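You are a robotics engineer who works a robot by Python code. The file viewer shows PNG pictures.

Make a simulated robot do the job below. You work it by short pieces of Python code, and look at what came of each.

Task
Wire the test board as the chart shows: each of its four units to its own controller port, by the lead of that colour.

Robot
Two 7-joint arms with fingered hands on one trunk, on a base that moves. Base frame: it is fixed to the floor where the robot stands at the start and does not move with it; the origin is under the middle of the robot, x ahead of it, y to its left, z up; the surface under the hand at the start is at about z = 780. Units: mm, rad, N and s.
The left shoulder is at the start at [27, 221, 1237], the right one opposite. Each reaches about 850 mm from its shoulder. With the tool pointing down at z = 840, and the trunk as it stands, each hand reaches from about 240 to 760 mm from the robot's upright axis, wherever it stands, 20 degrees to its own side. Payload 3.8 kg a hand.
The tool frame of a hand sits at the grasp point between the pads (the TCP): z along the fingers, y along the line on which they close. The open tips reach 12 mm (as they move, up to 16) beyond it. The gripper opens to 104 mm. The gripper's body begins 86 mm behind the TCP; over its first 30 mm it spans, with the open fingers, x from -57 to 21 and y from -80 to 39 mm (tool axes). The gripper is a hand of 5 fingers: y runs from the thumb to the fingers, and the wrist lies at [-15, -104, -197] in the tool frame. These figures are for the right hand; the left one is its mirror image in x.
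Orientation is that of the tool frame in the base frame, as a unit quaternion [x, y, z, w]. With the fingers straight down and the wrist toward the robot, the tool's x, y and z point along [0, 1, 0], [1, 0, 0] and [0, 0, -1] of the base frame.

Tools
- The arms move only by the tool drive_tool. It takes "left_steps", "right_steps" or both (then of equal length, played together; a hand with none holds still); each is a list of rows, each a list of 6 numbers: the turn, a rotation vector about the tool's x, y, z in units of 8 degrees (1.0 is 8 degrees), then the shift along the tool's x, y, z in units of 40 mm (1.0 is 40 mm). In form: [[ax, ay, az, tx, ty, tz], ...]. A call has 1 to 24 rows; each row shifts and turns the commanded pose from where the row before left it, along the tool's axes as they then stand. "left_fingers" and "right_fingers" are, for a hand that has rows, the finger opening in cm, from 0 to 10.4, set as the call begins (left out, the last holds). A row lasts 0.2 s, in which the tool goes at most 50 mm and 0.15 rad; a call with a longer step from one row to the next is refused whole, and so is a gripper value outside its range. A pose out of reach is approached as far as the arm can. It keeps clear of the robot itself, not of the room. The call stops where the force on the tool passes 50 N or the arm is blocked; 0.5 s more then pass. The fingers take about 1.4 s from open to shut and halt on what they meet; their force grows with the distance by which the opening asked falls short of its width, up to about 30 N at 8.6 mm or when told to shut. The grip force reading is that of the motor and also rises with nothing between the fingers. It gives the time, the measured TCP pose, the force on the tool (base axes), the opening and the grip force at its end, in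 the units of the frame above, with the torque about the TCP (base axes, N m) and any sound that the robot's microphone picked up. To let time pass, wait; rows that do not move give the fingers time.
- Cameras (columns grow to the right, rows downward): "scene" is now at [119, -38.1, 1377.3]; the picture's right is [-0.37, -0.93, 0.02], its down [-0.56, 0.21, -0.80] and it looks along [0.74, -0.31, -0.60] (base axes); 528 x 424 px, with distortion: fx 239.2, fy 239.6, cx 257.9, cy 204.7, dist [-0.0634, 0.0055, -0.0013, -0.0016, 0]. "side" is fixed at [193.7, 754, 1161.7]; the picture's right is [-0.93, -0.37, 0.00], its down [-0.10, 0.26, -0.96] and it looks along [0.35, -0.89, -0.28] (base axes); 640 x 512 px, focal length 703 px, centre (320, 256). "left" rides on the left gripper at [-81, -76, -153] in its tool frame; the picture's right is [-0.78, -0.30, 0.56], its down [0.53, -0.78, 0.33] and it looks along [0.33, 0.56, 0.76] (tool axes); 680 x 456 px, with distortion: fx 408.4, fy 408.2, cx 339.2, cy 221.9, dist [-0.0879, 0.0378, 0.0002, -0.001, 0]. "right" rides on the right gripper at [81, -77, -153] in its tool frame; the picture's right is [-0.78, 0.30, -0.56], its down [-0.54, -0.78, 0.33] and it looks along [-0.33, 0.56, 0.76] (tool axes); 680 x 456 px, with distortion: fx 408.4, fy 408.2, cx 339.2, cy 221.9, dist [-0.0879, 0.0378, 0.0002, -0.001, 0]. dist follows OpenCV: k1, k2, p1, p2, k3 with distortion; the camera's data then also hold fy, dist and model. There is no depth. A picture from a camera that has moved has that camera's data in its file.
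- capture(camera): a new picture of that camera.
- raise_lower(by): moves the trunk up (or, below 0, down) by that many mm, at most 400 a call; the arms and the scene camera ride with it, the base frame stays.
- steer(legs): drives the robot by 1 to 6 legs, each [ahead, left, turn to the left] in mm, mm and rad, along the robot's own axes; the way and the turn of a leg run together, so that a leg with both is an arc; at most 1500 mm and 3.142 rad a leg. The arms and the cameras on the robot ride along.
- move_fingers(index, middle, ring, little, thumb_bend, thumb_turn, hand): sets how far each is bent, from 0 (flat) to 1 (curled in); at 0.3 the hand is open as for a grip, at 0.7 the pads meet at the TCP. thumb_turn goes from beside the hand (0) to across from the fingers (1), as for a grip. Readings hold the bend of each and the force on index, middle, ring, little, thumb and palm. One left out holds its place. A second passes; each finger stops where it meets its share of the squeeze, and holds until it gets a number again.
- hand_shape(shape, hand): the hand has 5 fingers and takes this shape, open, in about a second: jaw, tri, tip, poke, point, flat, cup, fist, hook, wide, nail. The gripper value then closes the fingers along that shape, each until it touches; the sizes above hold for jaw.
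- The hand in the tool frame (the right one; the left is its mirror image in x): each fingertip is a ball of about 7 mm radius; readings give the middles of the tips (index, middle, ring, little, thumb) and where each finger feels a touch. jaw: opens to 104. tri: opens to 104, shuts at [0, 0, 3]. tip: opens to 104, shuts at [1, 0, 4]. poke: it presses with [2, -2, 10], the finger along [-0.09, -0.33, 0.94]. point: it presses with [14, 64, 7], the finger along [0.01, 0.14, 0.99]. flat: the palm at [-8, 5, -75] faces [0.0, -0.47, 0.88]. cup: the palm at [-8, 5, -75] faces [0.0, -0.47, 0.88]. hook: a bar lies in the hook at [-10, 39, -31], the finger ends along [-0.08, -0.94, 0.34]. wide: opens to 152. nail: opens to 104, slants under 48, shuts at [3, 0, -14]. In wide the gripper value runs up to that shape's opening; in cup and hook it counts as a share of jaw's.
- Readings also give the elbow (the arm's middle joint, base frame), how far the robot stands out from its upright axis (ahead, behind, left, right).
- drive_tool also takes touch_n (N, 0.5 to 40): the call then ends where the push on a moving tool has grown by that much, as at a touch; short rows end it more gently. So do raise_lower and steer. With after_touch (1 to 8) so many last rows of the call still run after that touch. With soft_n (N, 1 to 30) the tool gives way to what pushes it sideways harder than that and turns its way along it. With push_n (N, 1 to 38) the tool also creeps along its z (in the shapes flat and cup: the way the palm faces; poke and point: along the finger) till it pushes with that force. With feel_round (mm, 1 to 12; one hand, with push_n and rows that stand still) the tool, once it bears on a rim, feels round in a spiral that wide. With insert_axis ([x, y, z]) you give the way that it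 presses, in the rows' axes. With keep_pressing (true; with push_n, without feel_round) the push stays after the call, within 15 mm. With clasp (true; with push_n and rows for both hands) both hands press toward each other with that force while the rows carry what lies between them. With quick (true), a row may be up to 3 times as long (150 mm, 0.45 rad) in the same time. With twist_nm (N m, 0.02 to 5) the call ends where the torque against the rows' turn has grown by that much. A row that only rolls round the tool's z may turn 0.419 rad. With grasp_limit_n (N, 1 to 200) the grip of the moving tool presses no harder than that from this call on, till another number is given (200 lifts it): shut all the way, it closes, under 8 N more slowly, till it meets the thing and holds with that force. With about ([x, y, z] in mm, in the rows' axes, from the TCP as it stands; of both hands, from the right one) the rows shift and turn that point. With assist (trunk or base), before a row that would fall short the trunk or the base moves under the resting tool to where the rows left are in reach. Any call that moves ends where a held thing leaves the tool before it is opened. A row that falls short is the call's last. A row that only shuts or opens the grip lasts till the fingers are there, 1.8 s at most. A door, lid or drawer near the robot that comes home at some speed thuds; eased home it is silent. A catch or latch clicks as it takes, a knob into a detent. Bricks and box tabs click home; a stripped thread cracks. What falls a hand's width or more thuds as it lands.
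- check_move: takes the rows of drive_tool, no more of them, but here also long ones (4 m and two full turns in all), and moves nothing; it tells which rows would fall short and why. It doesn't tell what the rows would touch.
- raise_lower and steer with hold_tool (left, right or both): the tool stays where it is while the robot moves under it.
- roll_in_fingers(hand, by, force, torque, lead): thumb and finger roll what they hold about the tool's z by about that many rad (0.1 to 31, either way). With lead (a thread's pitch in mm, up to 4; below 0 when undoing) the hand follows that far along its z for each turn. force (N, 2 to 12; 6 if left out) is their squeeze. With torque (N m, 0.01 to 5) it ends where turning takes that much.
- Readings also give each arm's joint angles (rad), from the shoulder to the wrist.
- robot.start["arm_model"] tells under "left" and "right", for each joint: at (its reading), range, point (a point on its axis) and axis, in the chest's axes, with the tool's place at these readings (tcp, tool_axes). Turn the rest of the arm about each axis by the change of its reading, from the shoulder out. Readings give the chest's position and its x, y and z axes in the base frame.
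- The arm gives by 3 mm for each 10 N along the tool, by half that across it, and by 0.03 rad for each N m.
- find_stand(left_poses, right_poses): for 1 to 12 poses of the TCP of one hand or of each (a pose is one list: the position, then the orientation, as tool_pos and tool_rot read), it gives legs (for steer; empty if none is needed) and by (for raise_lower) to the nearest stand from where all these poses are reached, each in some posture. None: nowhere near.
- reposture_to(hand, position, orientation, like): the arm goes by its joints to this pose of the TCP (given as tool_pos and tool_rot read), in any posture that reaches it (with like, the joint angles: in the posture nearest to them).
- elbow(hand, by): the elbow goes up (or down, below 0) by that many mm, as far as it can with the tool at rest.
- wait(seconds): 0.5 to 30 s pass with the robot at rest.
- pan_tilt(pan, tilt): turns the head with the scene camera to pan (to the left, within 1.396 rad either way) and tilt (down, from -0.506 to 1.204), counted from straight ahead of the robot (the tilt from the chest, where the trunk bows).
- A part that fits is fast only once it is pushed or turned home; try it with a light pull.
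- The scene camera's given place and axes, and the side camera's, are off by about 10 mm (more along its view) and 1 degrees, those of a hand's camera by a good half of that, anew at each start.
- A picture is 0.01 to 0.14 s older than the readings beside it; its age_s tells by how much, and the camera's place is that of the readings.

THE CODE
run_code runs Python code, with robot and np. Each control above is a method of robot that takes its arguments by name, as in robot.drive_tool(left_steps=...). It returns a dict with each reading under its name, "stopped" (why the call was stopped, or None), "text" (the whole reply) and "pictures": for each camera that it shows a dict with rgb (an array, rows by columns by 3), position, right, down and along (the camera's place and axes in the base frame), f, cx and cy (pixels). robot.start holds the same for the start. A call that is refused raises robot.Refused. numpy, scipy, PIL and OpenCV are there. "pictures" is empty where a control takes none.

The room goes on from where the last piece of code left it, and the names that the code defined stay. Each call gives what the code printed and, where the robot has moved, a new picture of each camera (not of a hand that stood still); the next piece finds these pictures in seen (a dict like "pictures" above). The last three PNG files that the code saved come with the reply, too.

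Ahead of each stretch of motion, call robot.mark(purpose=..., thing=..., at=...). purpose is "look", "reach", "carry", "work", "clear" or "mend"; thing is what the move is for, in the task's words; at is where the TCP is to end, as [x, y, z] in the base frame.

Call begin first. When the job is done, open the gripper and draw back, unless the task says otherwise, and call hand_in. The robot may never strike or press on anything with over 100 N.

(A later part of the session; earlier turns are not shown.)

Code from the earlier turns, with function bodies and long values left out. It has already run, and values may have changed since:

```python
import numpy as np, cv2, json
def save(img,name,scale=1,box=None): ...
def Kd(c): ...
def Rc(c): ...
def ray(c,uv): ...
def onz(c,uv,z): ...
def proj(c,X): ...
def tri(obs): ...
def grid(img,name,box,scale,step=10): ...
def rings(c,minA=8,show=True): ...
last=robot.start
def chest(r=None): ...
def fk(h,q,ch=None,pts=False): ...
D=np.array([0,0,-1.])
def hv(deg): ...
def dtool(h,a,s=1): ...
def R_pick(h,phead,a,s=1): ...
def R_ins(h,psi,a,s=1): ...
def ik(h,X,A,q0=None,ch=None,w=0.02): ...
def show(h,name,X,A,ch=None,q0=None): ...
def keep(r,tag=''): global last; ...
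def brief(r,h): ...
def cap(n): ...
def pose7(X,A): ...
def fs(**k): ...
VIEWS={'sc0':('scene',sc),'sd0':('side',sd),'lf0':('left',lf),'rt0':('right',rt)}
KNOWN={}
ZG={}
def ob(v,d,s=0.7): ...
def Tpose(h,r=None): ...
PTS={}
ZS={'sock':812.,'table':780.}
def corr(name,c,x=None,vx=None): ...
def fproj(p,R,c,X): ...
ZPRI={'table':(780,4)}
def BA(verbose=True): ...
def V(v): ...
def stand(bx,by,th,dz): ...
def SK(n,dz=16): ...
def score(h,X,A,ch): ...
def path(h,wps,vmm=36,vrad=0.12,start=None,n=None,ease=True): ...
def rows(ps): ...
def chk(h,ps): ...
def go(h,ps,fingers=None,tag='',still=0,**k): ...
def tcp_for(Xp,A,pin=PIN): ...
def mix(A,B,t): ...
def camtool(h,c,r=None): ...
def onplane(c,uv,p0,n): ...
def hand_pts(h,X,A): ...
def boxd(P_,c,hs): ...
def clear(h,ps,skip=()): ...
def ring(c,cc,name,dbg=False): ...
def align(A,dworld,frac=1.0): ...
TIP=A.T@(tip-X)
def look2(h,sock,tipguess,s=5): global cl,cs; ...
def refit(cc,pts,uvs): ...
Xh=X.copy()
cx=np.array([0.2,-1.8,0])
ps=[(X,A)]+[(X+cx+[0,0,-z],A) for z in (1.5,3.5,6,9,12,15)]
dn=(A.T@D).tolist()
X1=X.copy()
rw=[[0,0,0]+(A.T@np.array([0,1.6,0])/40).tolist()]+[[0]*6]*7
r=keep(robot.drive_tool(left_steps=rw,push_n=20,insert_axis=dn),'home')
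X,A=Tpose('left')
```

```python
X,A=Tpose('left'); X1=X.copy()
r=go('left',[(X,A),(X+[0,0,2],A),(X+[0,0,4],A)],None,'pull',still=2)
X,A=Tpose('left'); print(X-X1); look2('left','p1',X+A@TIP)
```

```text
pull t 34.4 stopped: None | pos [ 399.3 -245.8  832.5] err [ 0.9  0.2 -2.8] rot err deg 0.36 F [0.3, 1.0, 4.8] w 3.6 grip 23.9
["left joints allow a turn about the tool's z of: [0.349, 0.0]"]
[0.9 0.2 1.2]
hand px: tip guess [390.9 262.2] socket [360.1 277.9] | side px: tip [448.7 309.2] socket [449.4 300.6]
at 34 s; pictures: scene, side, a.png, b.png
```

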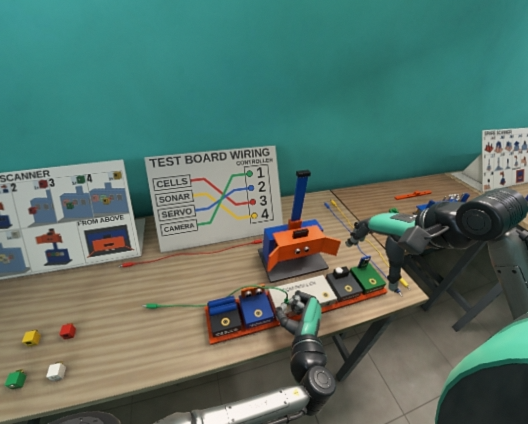

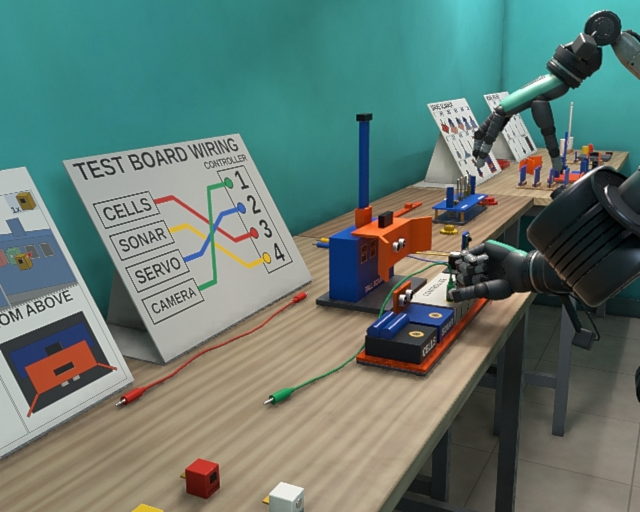

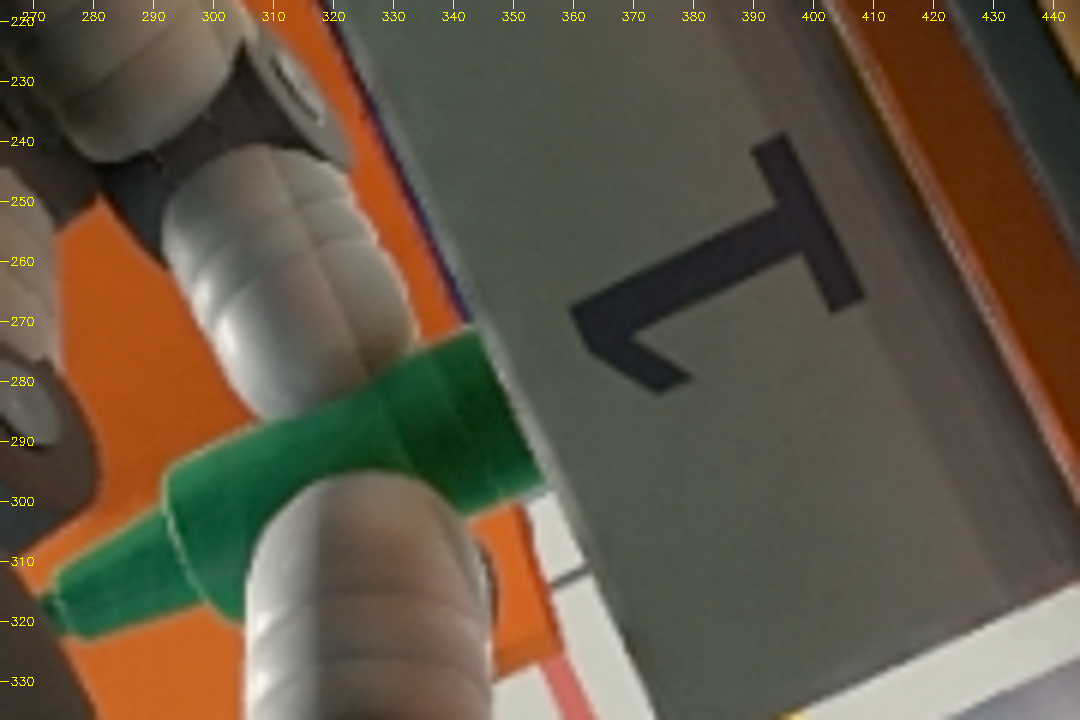

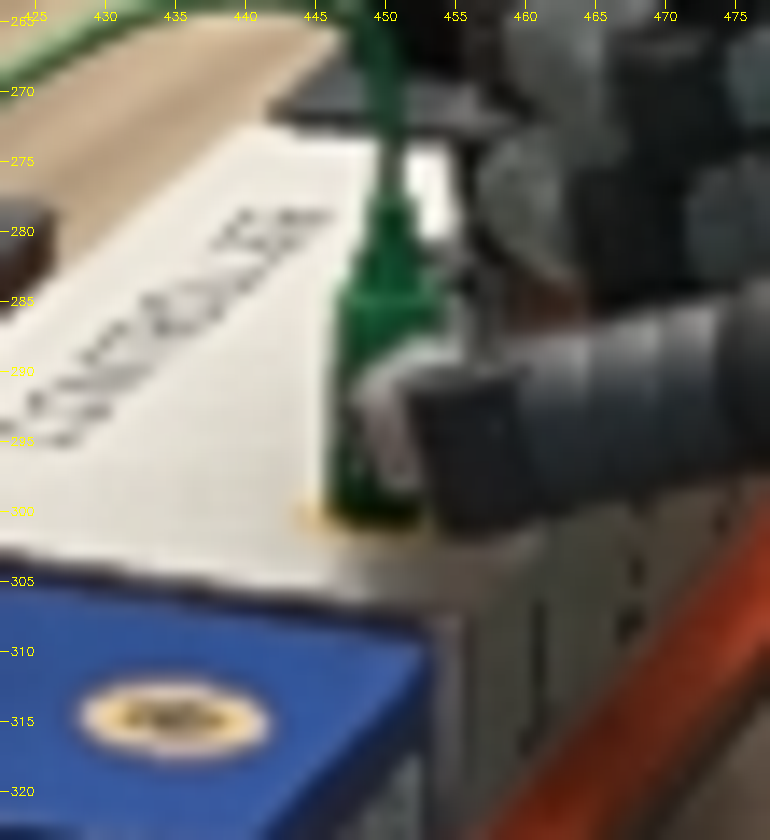

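```python
X,A=Tpose('left'); X1=X.copy()
r=go('left',[(X,A),(X+[0,0,2.5],A),(X+[0,0,4.5],A)],None,'pull',still=2)
X,A=Tpose('left'); print(X-X1); look2('left','p1',X+A@TIP)
```

```text
pull t 35.7 stopped: None | pos [ 399.9 -245.2  835.6] err [ 0.6  0.6 -1.4] rot err deg 0.41 F [-0.1, 0.6, -1.6] w 3.7 grip 10.8
["left joints allow a turn about the tool's z of: [0.349, 0.0]"]
[0.6 0.6 3.1]
hand px: tip guess [389.9 265.4] socket [365.3 276.1] | side px: tip [448.4 307.3] socket [449.4 300.6]
at 36 s; pictures: scene, side, a.png, b.png
```

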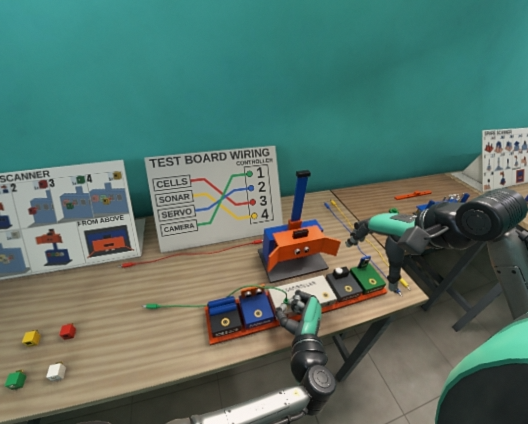

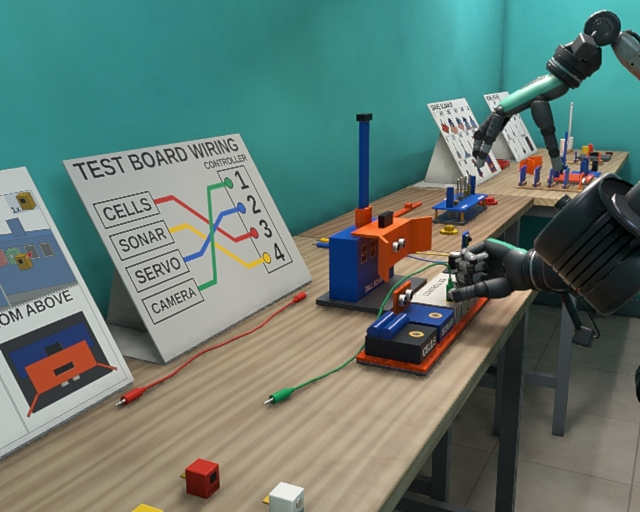

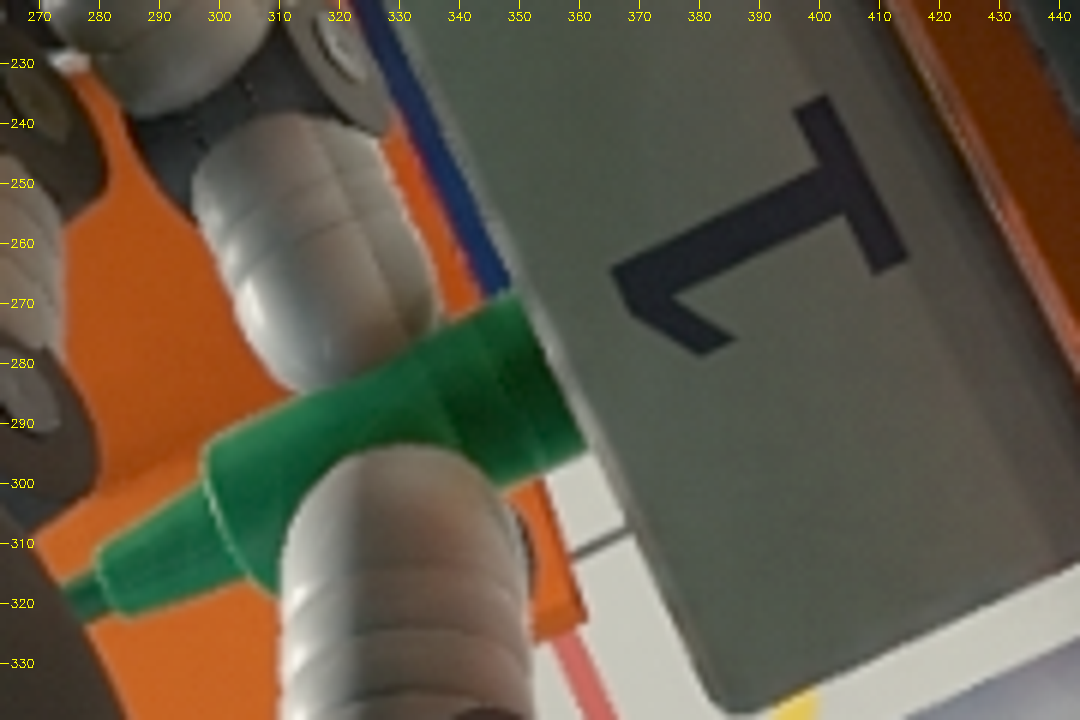

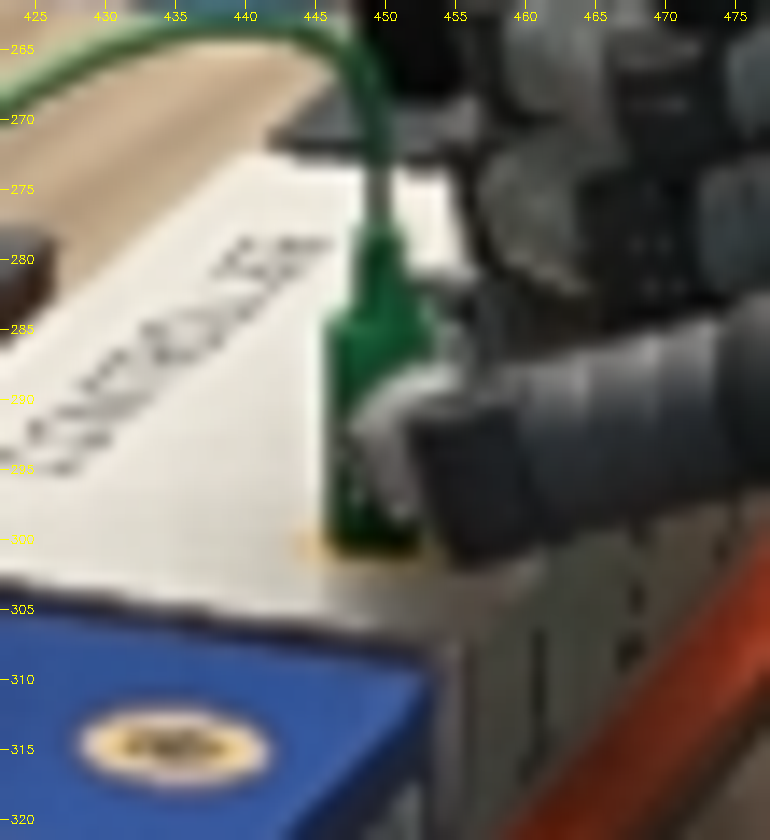

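```python
X,A=Tpose('left')
hdir=A[:,2].copy(); hdir[2]=0; hdir/=np.linalg.norm(hdir)
Ap=R_pick('left',-85,65); Xp=np.array([430,270,1040.])
wps=[(X-hdir*32+[0,0,14],A),(X-hdir*45+[0,40,90],mix(A,Ap,0.15)),(np.array([385,60,1010.]),mix(A,Ap,0.65)),(Xp,Ap)]
ps=path('left',wps,vmm=42,vrad=0.135)
ps=[ps[0]]*3+ps
chk('left',ps); clear('left',ps)
robot.mark(purpose='clear',thing='green lead, plug in controller port 1',at=Xp.tolist())
r=go('left',ps,2.6,'clear L')
grid(cap('side')['rgb'],'a.png',(240,220,540,430),4,20)
grid(cap('right')['rgb'],'b.png',(0,0,400,400),2.5,20)
```

```text
21 rows: left hand would fall short: row 4 (row 4: the arm would meet the robot's body; short by 22.0 mm and 0.0 rad; another posture of the arm reaches the last pose; with assist the robot looks for a place from which the rows are in reach)
left fingertips at the last pose, as now bent (base frame): [[434.0, 272.0, 1055.0], [422.0, 302.0, 1092.0], [418.0, 320.0, 1091.0], [415.0, 333.0, 1090.0], [413.0, 271.0, 1057.0]]
{'board': (8, 3, 5)}
clear L t 37.4 stopped: None | pos [ 400.  -245.   835.5] err [ -30.  -515.  -204.5] rot err deg 121.11 F [0.0, -0.2, 0.5] w 25.9 grip 0.1
["left hand out of reach, approached as far as the arm can: row 4 (row 4: the arm would meet the robot's body; short by 23.0 mm and 0.0 rad)", "left joints allow a turn about the tool's z of: [0.349, 0.0]"]
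at 37 s; pictures: scene, left, side, a.png, b.png
```

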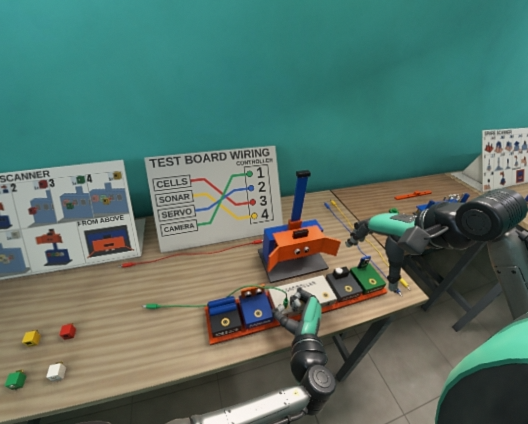

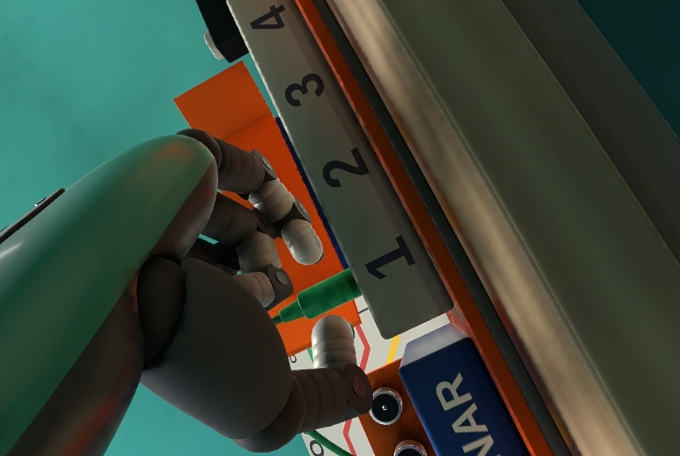

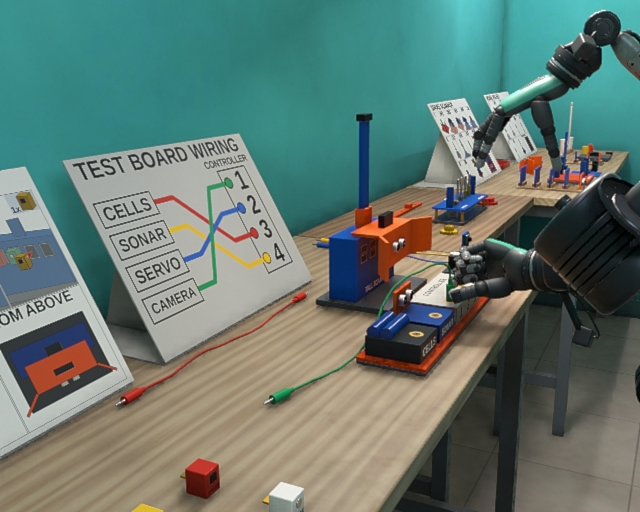

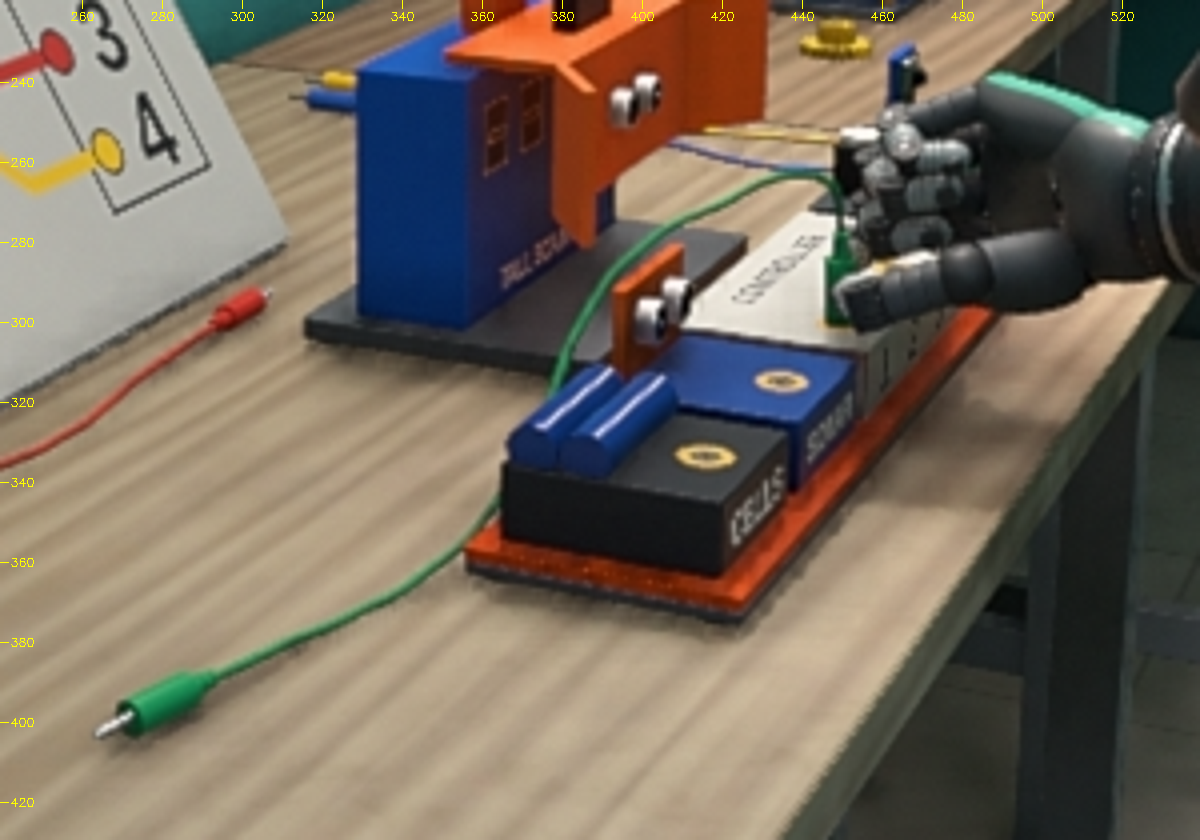

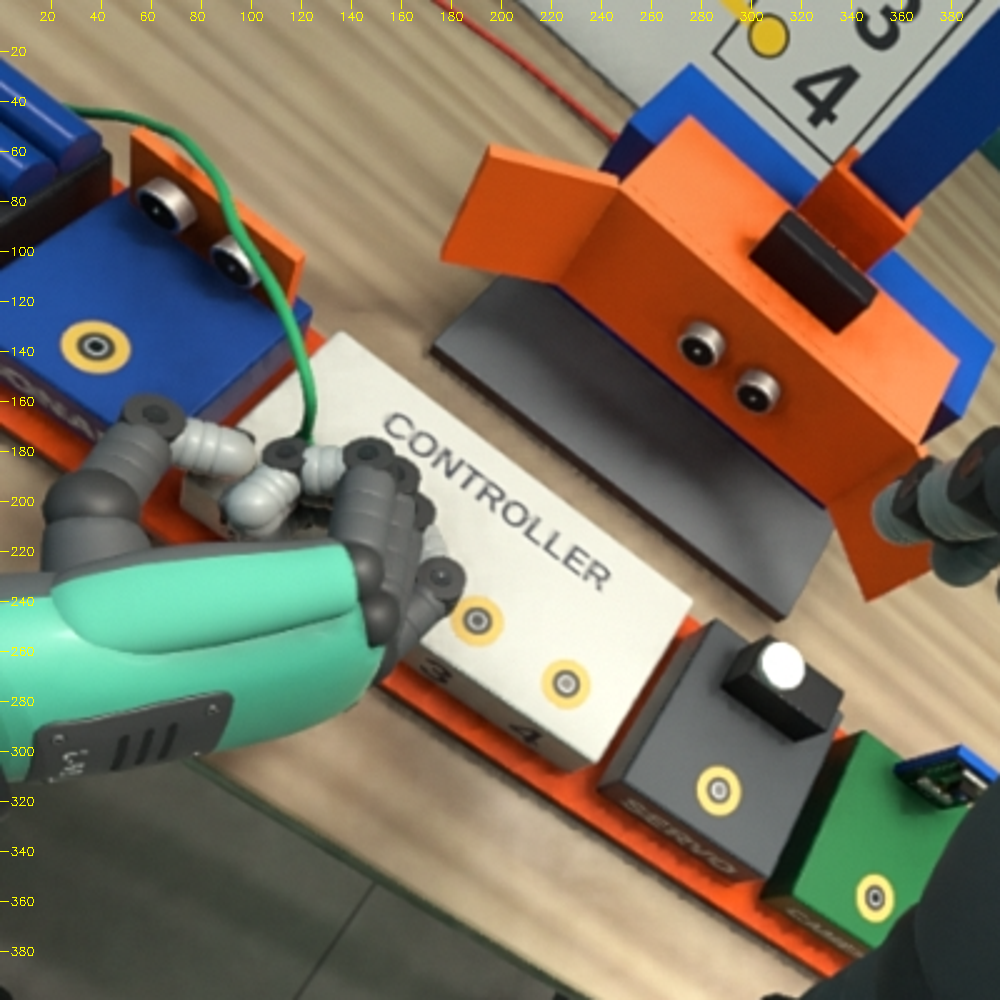

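```python
def chk(h,ps):
    rw=rows(ps)
    if len(rw)>24:
        k=int(np.ceil(len(rw)/24)); idx=list(range(0,len(ps)-1,k))+[len(ps)-1]; rw=rows([ps[i] for i in idx])
    r=robot.check_move(**{h+'_steps':rw}); t=r['text'].split('\n')[0]; print(len(ps)-1,'rows:',t)
    return 'every row is in reach' in t
X,A=Tpose('left')
A1=R_ins('left',-73,60)
wps=[(X-hdir*22+[0,0,20],A1),(X-hdir*32+[0,25,95],mix(A1,Ap,0.15)),(np.array([395,60,1010.]),mix(A1,Ap,0.65)),(Xp,Ap)]
ps=path('left',wps,vmm=42,vrad=0.135)
ok=chk('left',ps); clear('left',ps)
if ok:
    r=go('left',ps,None,'clear L')
    grid(cap('side')['rgb'],'a.png',(240,220,540,430),4,20)
```

```text
18 rows: every row is in reach
{'board': (7, 0, 5)}
clear L t 41.5 stopped: None | pos [ 427.5  270.3 1040.6] err [-2.5  0.3  0.6] rot err deg 0.23 F [-0.5, 0.8, 0.2] w 25.9 grip 0.0
["left joints allow a turn about the tool's z of: [3.491, -2.269]"]
at 41 s; pictures: scene, left, side, a.png
```

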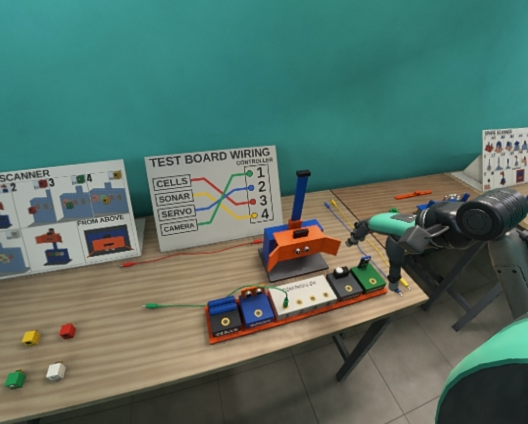

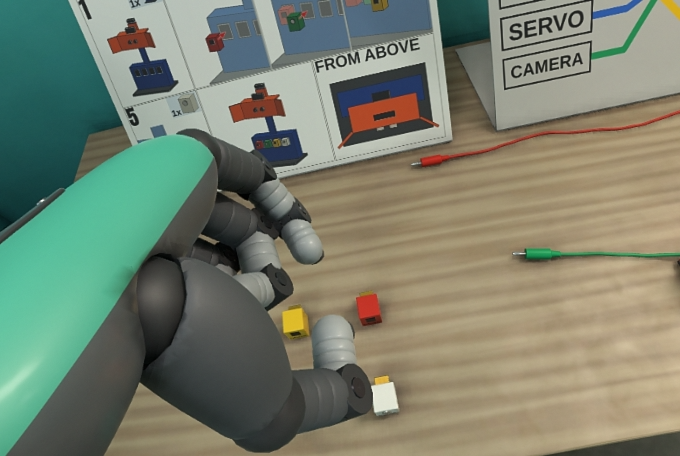

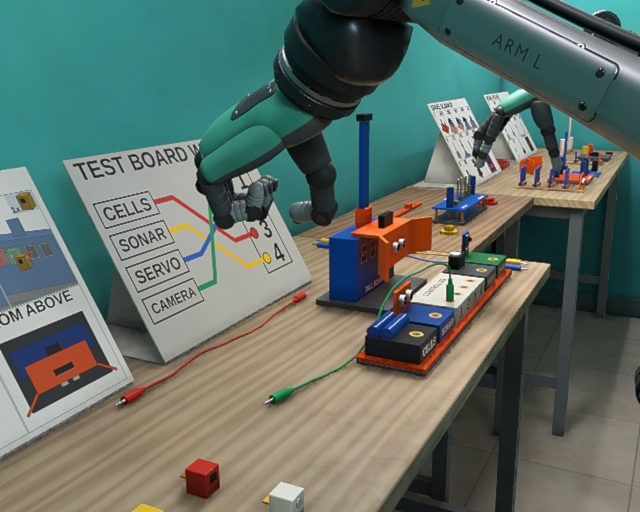

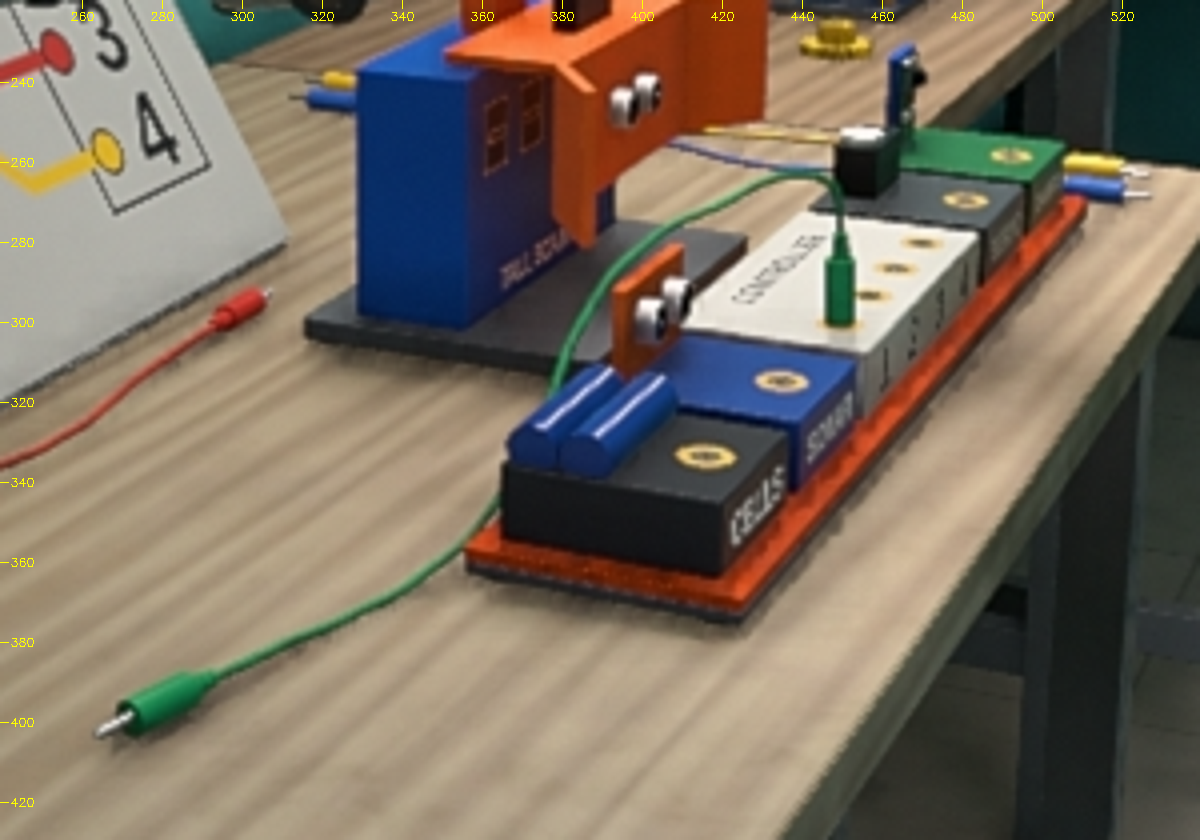

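```python
lf7=cap('left'); VIEWS['lf7']=('left',lf7)
grid(lf7['rgb'],'a.png',(400,100,600,280),6)
L7=corr('left',lf7)
print(proj(L7,[PTS[n] for n in ['chBL','ch2BR','lBL','lBR','lTL','lTR','redLtip']]))
```

```text
[[494.2 131. ]
 [450.3 140.2]
 [503.6  88.5]
 [589.3  70.5]
 [502.2  59.2]
 [590.6  40.6]
 [410.  164.4]]
at 41 s; pictures: a.png
```

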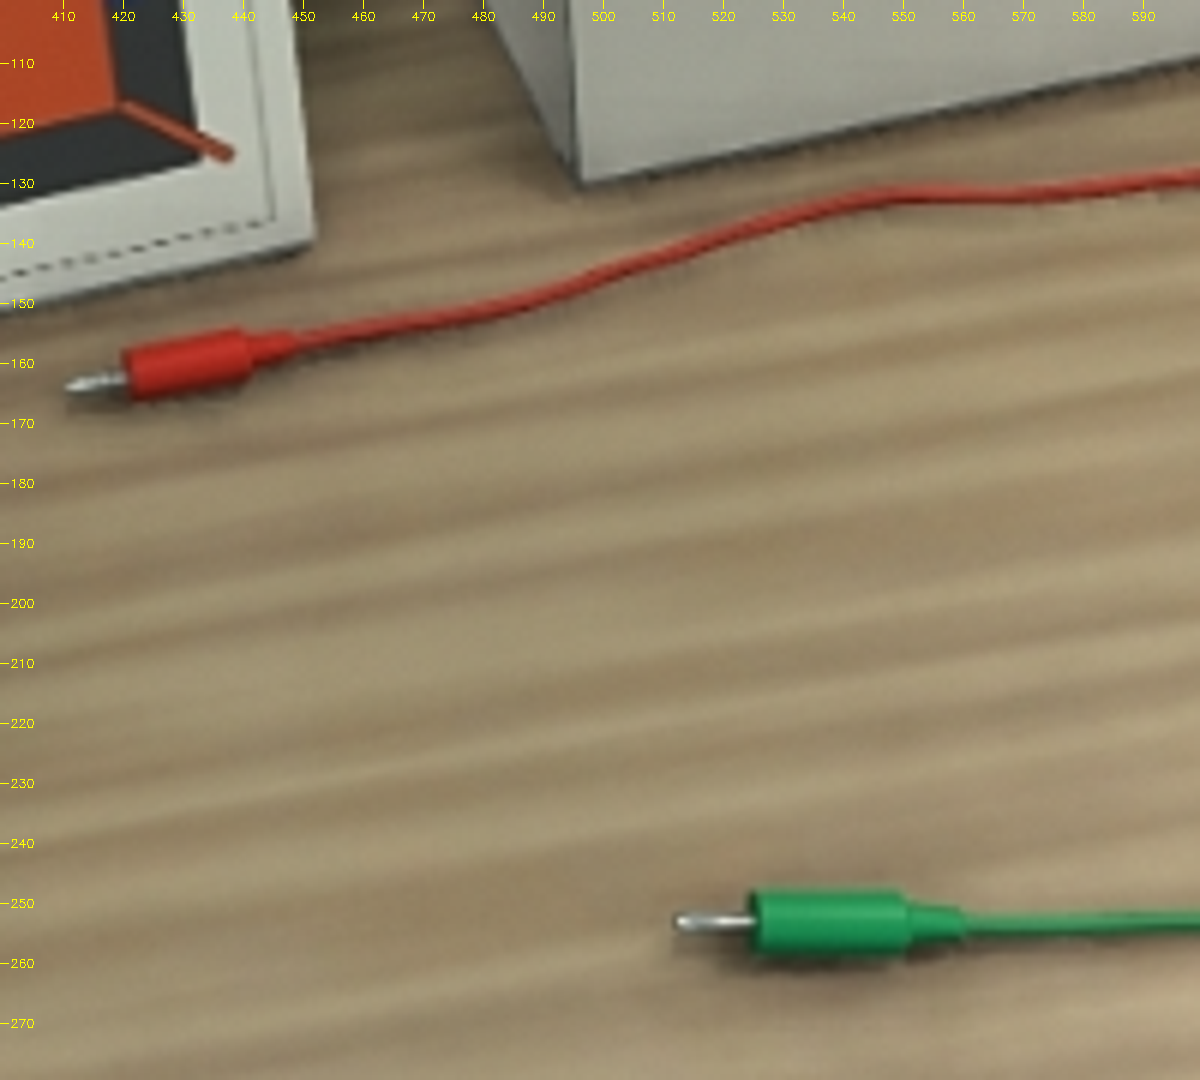

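```python
ob('lf7',{'chBL':(496,130),'ch2BR':(451.8,139.8),'redLtip':(410.3,163.7)},0.6)
BA(False); zt=ZS['table']; zp=zt+6; L7=V('lf7'); Sd=V('sd0'); print(zt)
def plugpose(c,tip,front,back):
    t_,f_,b_=[onz(c,p,zp) for p in (tip,front,back)]
    u=(t_-b_)/np.linalg.norm(t_-b_); cen=((t_-u*27.5)+(f_-u*13)+(b_+u*13))/3
    print('tip',t_,'front',f_,'back',b_,'centre',cen,'heading %.1f'%np.degrees(np.arctan2(u[1],u[0])))
    return cen,np.degrees(np.arctan2(u[1],u[0]))
gL,hgL=plugpose(L7,(511.7,253),(525.5,253),(550,253.2)); plugpose(Sd,(263.5,403.5),(272,398.5),(286,391))
rL,hrL=plugpose(L7,(410.3,163.7),(421,162),(440.5,158.6))
a=58
PNR=np.array([2,-1.0,-14.5])
def pickpose(h,cen,hd,a,up,back=2.5):
    A=R_pick(h,hd,a); pn=PNR*np.array([1 if h=='right' else -1,1,1])
    p=np.array(cen,float)-hv(hd)*back; p[2]=zt+7.3+up
    return tcp_for(p,A,pn),A
Xg,Ag=pickpose('right',gL,hgL,a,24)
X,A=Tpose('right')
wps=[(np.array([420,-120,960.]),mix(A,Ag,0.6)),(Xg+[-8,-8,40],mix(A,Ag,0.95)),(Xg,Ag)]
ps=path('right',wps,vmm=42)
ok=chk('right',ps); clear('right',ps)
if ok:
    robot.mark(purpose='reach',thing='green lead, free plug',at=Xg.tolist())
    keep(robot.hand_shape(shape='nail',hand='right'),'nailR')
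    r=go('right',ps,2.4,'pre gL'); brief(r,'right')
    cr=cap('right'); grid(cr['rgb'],'a.png',(250,200,450,400),5)
```

```text
780.4954315176512
tip [533.8  95.9 786.5] front [529.2  82.1 786.5] back [520.9  58.1 786.5] centre [525.   70.  786.5] heading 71.2
tip [532.1  97.5 786.5] front [528.4  82.5 786.5] back [521.2  58.7 786.5] centre [524.7  70.7 786.5] heading 74.3
tip [693.1 160.3 786.5] front [690.8 146.5 786.5] back [687.2 121.3 786.5] centre [689.  133.6 786.5] heading 81.5
15 rows: right hand would fall short: row 1, 2, 3, 4 (row 1: joint 4 at its end (1 is at the shoulder); short by 12.0 mm and 0.017 rad; another posture of the arm reaches the last pose; with assist the robot looks for a place from which the rows are in reach)
{'table': (22, 15, 5)}
at 41 s; pictures: scene, side
```

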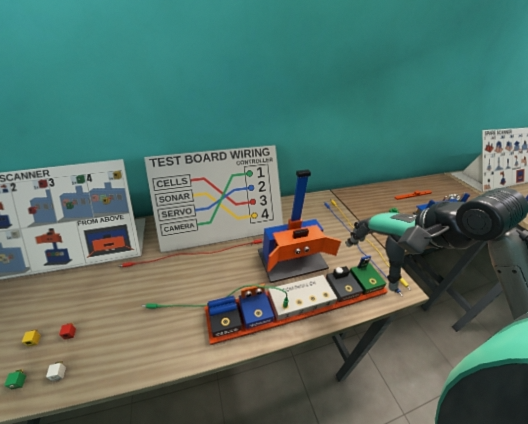

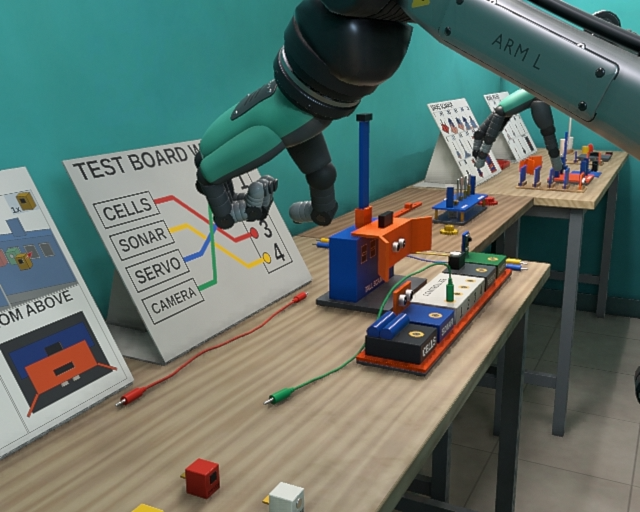

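```python
hgL=72
Xg,Ag=pickpose('right',gL,hgL,a,24)
wps=[(np.array([375,-300,965.]),mix(A,Ag,0.2)),(np.array([460,-90,930.]),mix(A,Ag,0.7)),(Xg+[-10,-15,35],mix(A,Ag,0.97)),(Xg,Ag)]
ps=path('right',wps,vmm=42)
ok=chk('right',ps); clear('right',ps)
if ok:
    robot.mark(purpose='reach',thing='green lead, free plug',at=Xg.tolist())
    keep(robot.hand_shape(shape='nail',hand='right'),'nailR')
    r=go('right',ps,2.4,'pre gL'); brief(r,'right')
    cr=cap('right'); grid(cr['rgb'],'a.png',(250,200,450,400),5)
```

```text
15 rows: every row is in reach
{'table': (22, 15, 5)}
pre gL t 46.0 stopped: None | pos [528.5  74.2 798.5] err [1.5 1.2 0.1] rot err deg 0.12 F [0.7, 0.7, -0.5] w 24.0 grip 0.1
["right joints allow a turn about the tool's z of: [0.873, -2.269]"]
t 46.0 stopped None
  tool_pos [528.5, 74.2, 798.5]
  ft_force [0.7, 0.7, -0.5]
  gripper_width 24.0
  finger_force 0.1
  finger forces [0.1, 0.0, 0.1, 0.0, 0.0, 0.1]
  bend [0.71, 0.93, 0.95, 0.96, 0.5, 1.0]
  fingertips [[3.1, 18.5, -13.4], [-9.1, -4.2, -46.6], [-24.4, -6.5, -54.8], [-37.3, -9.4, -62.0], [2.1, -20.0, -14.9]]
  joint angles [0.442, 0.117, -0.838, 1.426, -0.103, -0.899, 1.457]
  elbow [155.6, -233.2, 973.3]
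at 46 s; pictures: scene, right, side, a.png
```

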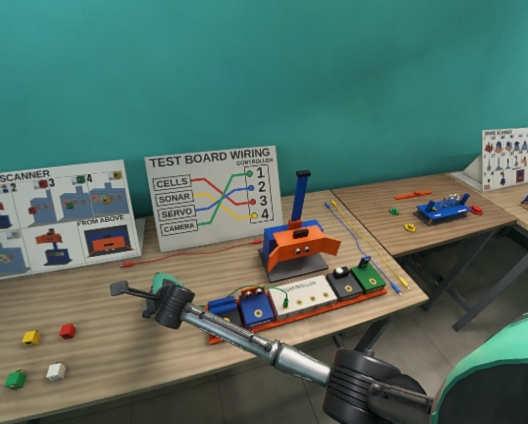

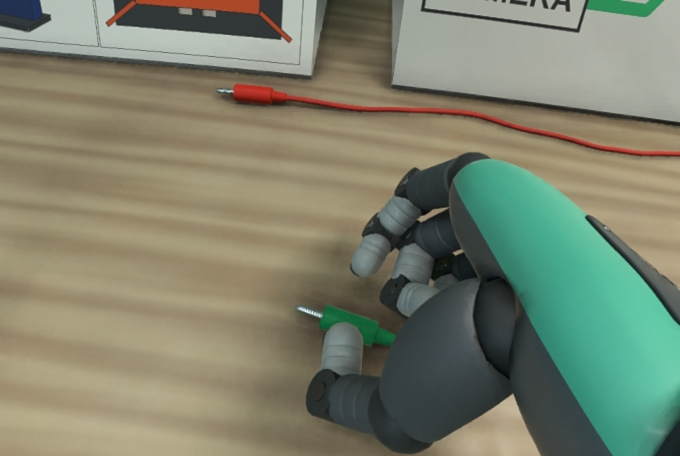

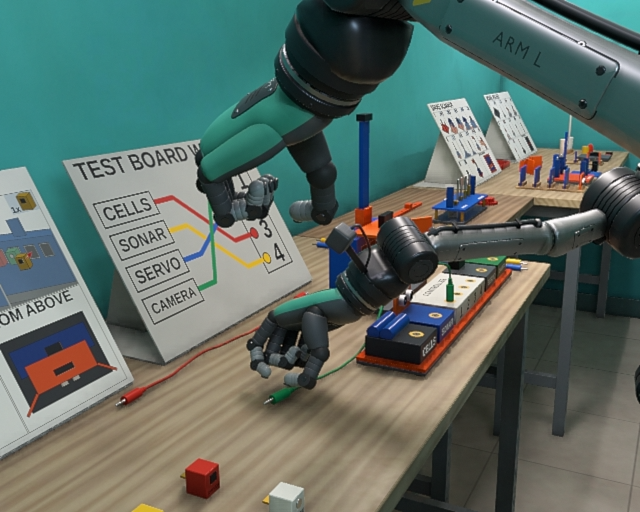

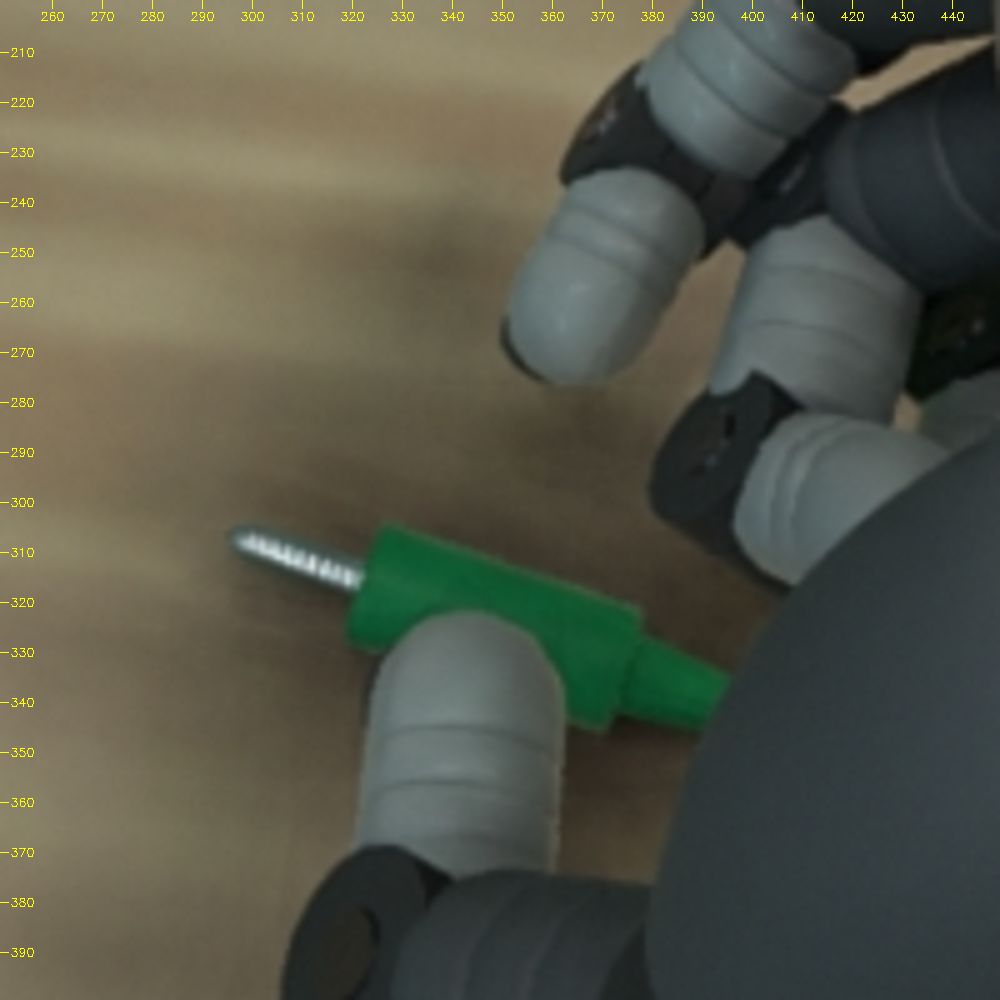

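```python
VIEWS['rt1']=('right',cr); rr1=last
print(proj(corr('right',cr),[PTS[n] for n in ['chBL','ch2BR','lBL','lBR','redLtip']]))
grid(cr['rgb'],'a.png',(200,0,440,120),5)
grid(cr['rgb'],'b.png',(540,0,640,60),5)
sc1=cap('scene'); grid(sc1['rgb'],'c.png',(310,185,440,315),8)
```

```text
[[388.8  82.3]
 [308.4  73.4]
 [420.6   5.7]
 [575.9  26.7]
 [214.2  85.4]]
at 46 s; pictures: a.png, b.png, c.png
```

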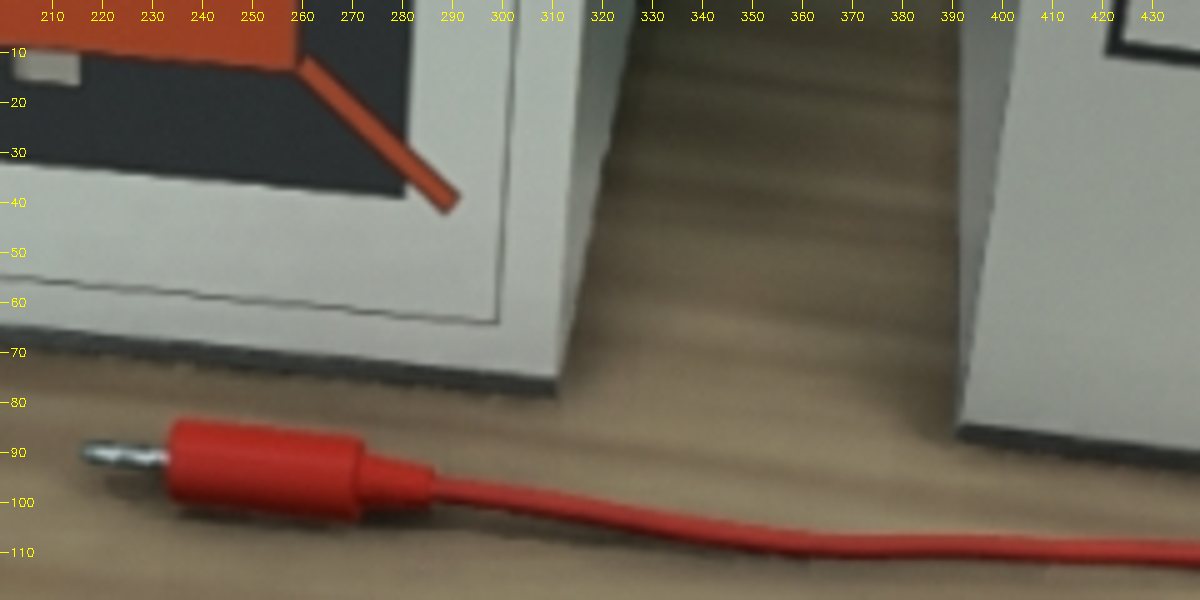

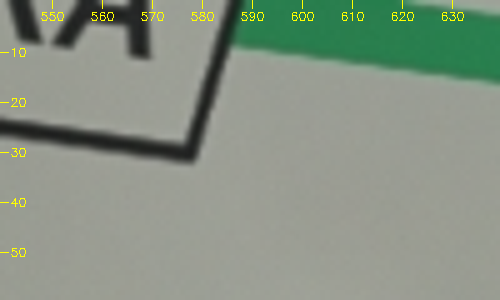

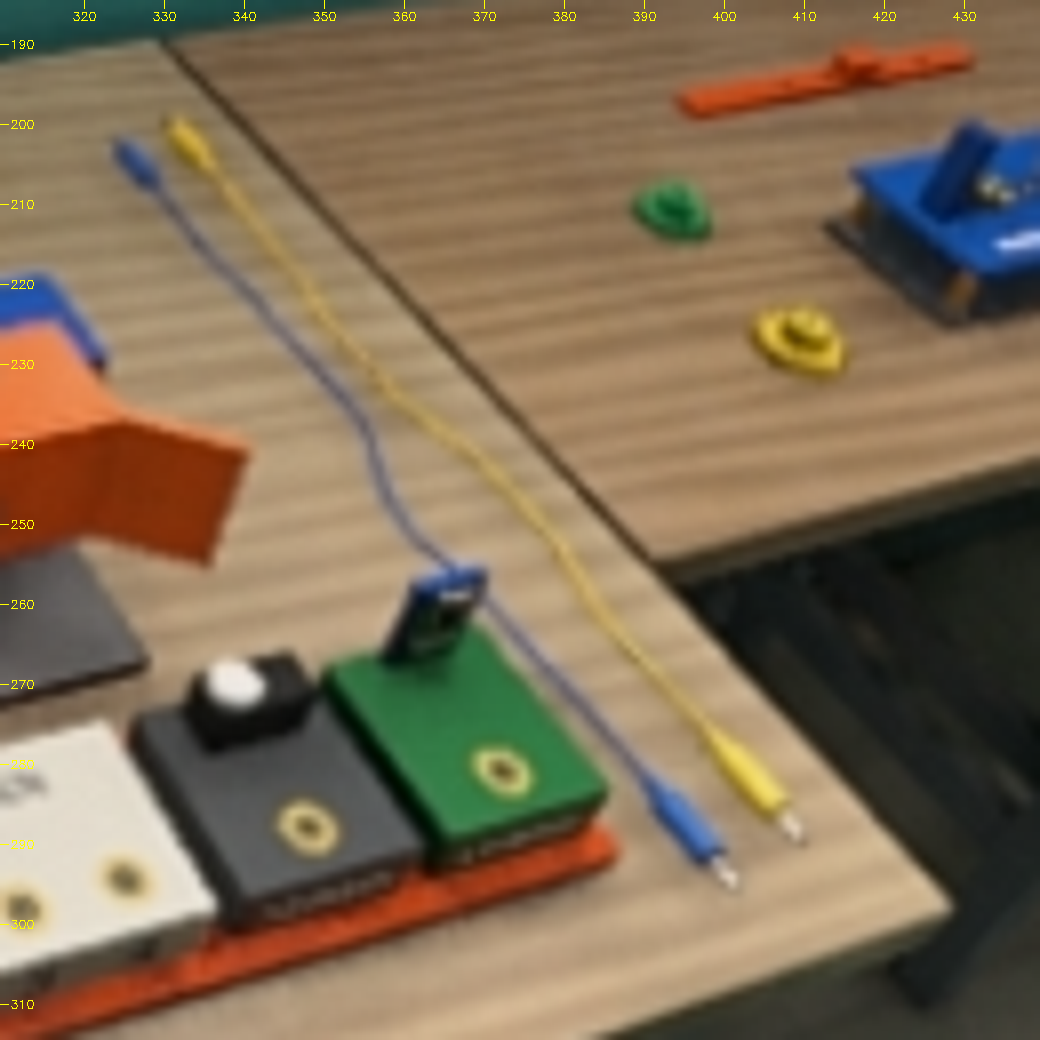

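```python
ob('rt1',{'chBL':(392.3,84.3),'ch2BR':(311,75.5),'lBL':(422.2,9),'lBR':(577.5,30.2),'redLtip':(215.7,90),'gL2tip':(295,306.7),'gL2f':(323,316.2),'gL2b':(374,333),'redLf':(233.5,91.3),'redLb':(271.3,95.3)},0.7)
ob('lf7',{'gL2tip':(511.7,253),'gL2f':(525.5,253),'gL2b':(550,253.2),'redLf':(421,162),'redLb':(440.5,158.6)},0.7)
ob('sd0',{'gL2tip':(263.5,403.5),'gL2f':(272,398.5)},0.7)
for k in ['gL2tip','gL2f','gL2b','redLf','redLb']: ZG[k]=('table',6)
X,A=Tpose('right',rr1)
KNOWN['Ridx1']=X+A@np.array([2.6,18.6,-13.8]); KNOWN['Rthb1']=X+A@np.array([2,-19.8,-14.6])
ob('rt1',{'Ridx1':(365.7,261.8),'Rthb1':(343,341.5)},1.0)
ZPRI['table']=(780.5,1.0)
BA(); zt=ZS['table']; zp=zt+6; Sd=V('sd0')
R1=V('rt1'); gL,hgL=plugpose(R1,(295,306.7),(323,316.2),(374,333))
print('tips mid now',X+A@np.array([2.3,-0.6,-14.2]))
```

```text
sc0 rms 0.37 []
sd0 rms 0.38 [('ch2BR', [0.2, 1.8]), ('ctlFL', [1.7, -0.6])]
lf0 rms 0.40 []
rt0 rms 0.34 []
lf1 rms 0.28 []
lf2 rms 0.32 []
lf5 rms 0.27 []
lf7 rms 0.29 []
rt1 rms 0.30 []
{'scene': [-0.27, 0.04, -0.77, 9.46, -1.1, 12.01], 'side': [0.81, -0.47, 0.38, -0.08, -0.62, -3.99], 'left': [-0.02, -0.08, 0.37, 1.7, 2.05, 11.06], 'right': [-0.24, 0.13, -0.4, -1.39, -4.35, 3.29]} {'sock': np.float64(819.2831652218586), 'table': np.float64(780.52682634191)}
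tip [532.7  95.4 786.5] front [528.2  82.  786.5] back [520.3  58.  786.5] centre [524.2  69.8 786.5] heading 71.6
tips mid now [526.2  69.1 811.8]
at 46 s; pictures: none, as the robot has not moved
```

```python
def grasp(h,cen,hd,a,back=2.5,lim=24,A=None,lift=True,off=(0,0,0)):
    Xg,Ag=pickpose(h,cen,hd,a,2.0,back); Xg=Xg+np.array(off)
    ps=path(h,[(Xg,Ag)],n=3)
    r=go(h,ps,None,'down')
    if r['stopped']: return r
    dn=(Ag.T@D).tolist()
    r=keep(robot.drive_tool(**{h+'_steps':[[0]*6]*4},push_n=3,insert_axis=dn),'press')
    X,A=Tpose(h); print('press F',r[h+'_ft_force'],r[h+'_finger forces'],'tips',[X+A@np.array(r[h+'_fingertips'][i]) for i in (0,4)],r.get(h+'_touch'))
    ff=r[h+'_finger forces']
    if max(ff[1:4])>0.8 or max(ff[0],ff[4])<0.5: print('unexpected contact'); return r
    r=keep(robot.drive_tool(**{h+'_steps':[[0]*6]*5,h+'_fingers':0},grasp_limit_n=lim,push_n=3,insert_axis=dn),'shut')
    print('shut',r['stopped'],'w',r[h+'_gripper_width'],r[h+'_finger forces'],r[h+'_ft_force'],r[h+'_fingertips'][0],r[h+'_fingertips'][4],r.get(h+'_touch'))
    return r
def handcrop(h,name=None,s=5):
    c=cap(h); im=np.clip((c['rgb']/255.)**0.75*255,0,255)
    grid(im,name,(260,220,420,370) if h=='left' else (265,225,425,375),s); return c
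robot.mark(purpose='reach',thing='green lead, free plug',at=pickpose('right',gL,hgL,a,0)[0].tolist())
r=grasp('right',gL,hgL,a)
c=handcrop('right','a.png')
```

```text
down t 46.9 stopped: None | pos [527.2  73.  775.9] err [ 1.   0.2 -0.6] rot err deg 0.21 F [0.1, 0.0, 0.5] w 24.0 grip 0.1
["right joints allow a turn about the tool's z of: [0.873, -2.094]"]
press F [-1.1, -0.2, 2.4] [1.1, 0.0, 0.2, 0.0, 1.4, 0.1] tips [array([542.6,  61.4, 787.9]), array([505.2,  72.3, 789.6])] [[-3.2, 22.7, -8.4], None, None, None, [-1.1, -22.9, -8.0]]
shut None w 6.2 [21.8, 0.1, 0.1, 0.0, 20.3, 0.1] [0.2, 0.1, 3.0] [2.7, 7.9, -14.1] [3.2, -12.6, -15.3] [[4.0, 4.5, -11.2], None, None, None, [4.6, -6.2, -12.1]]
at 50 s; pictures: scene, right, side, a.png
```

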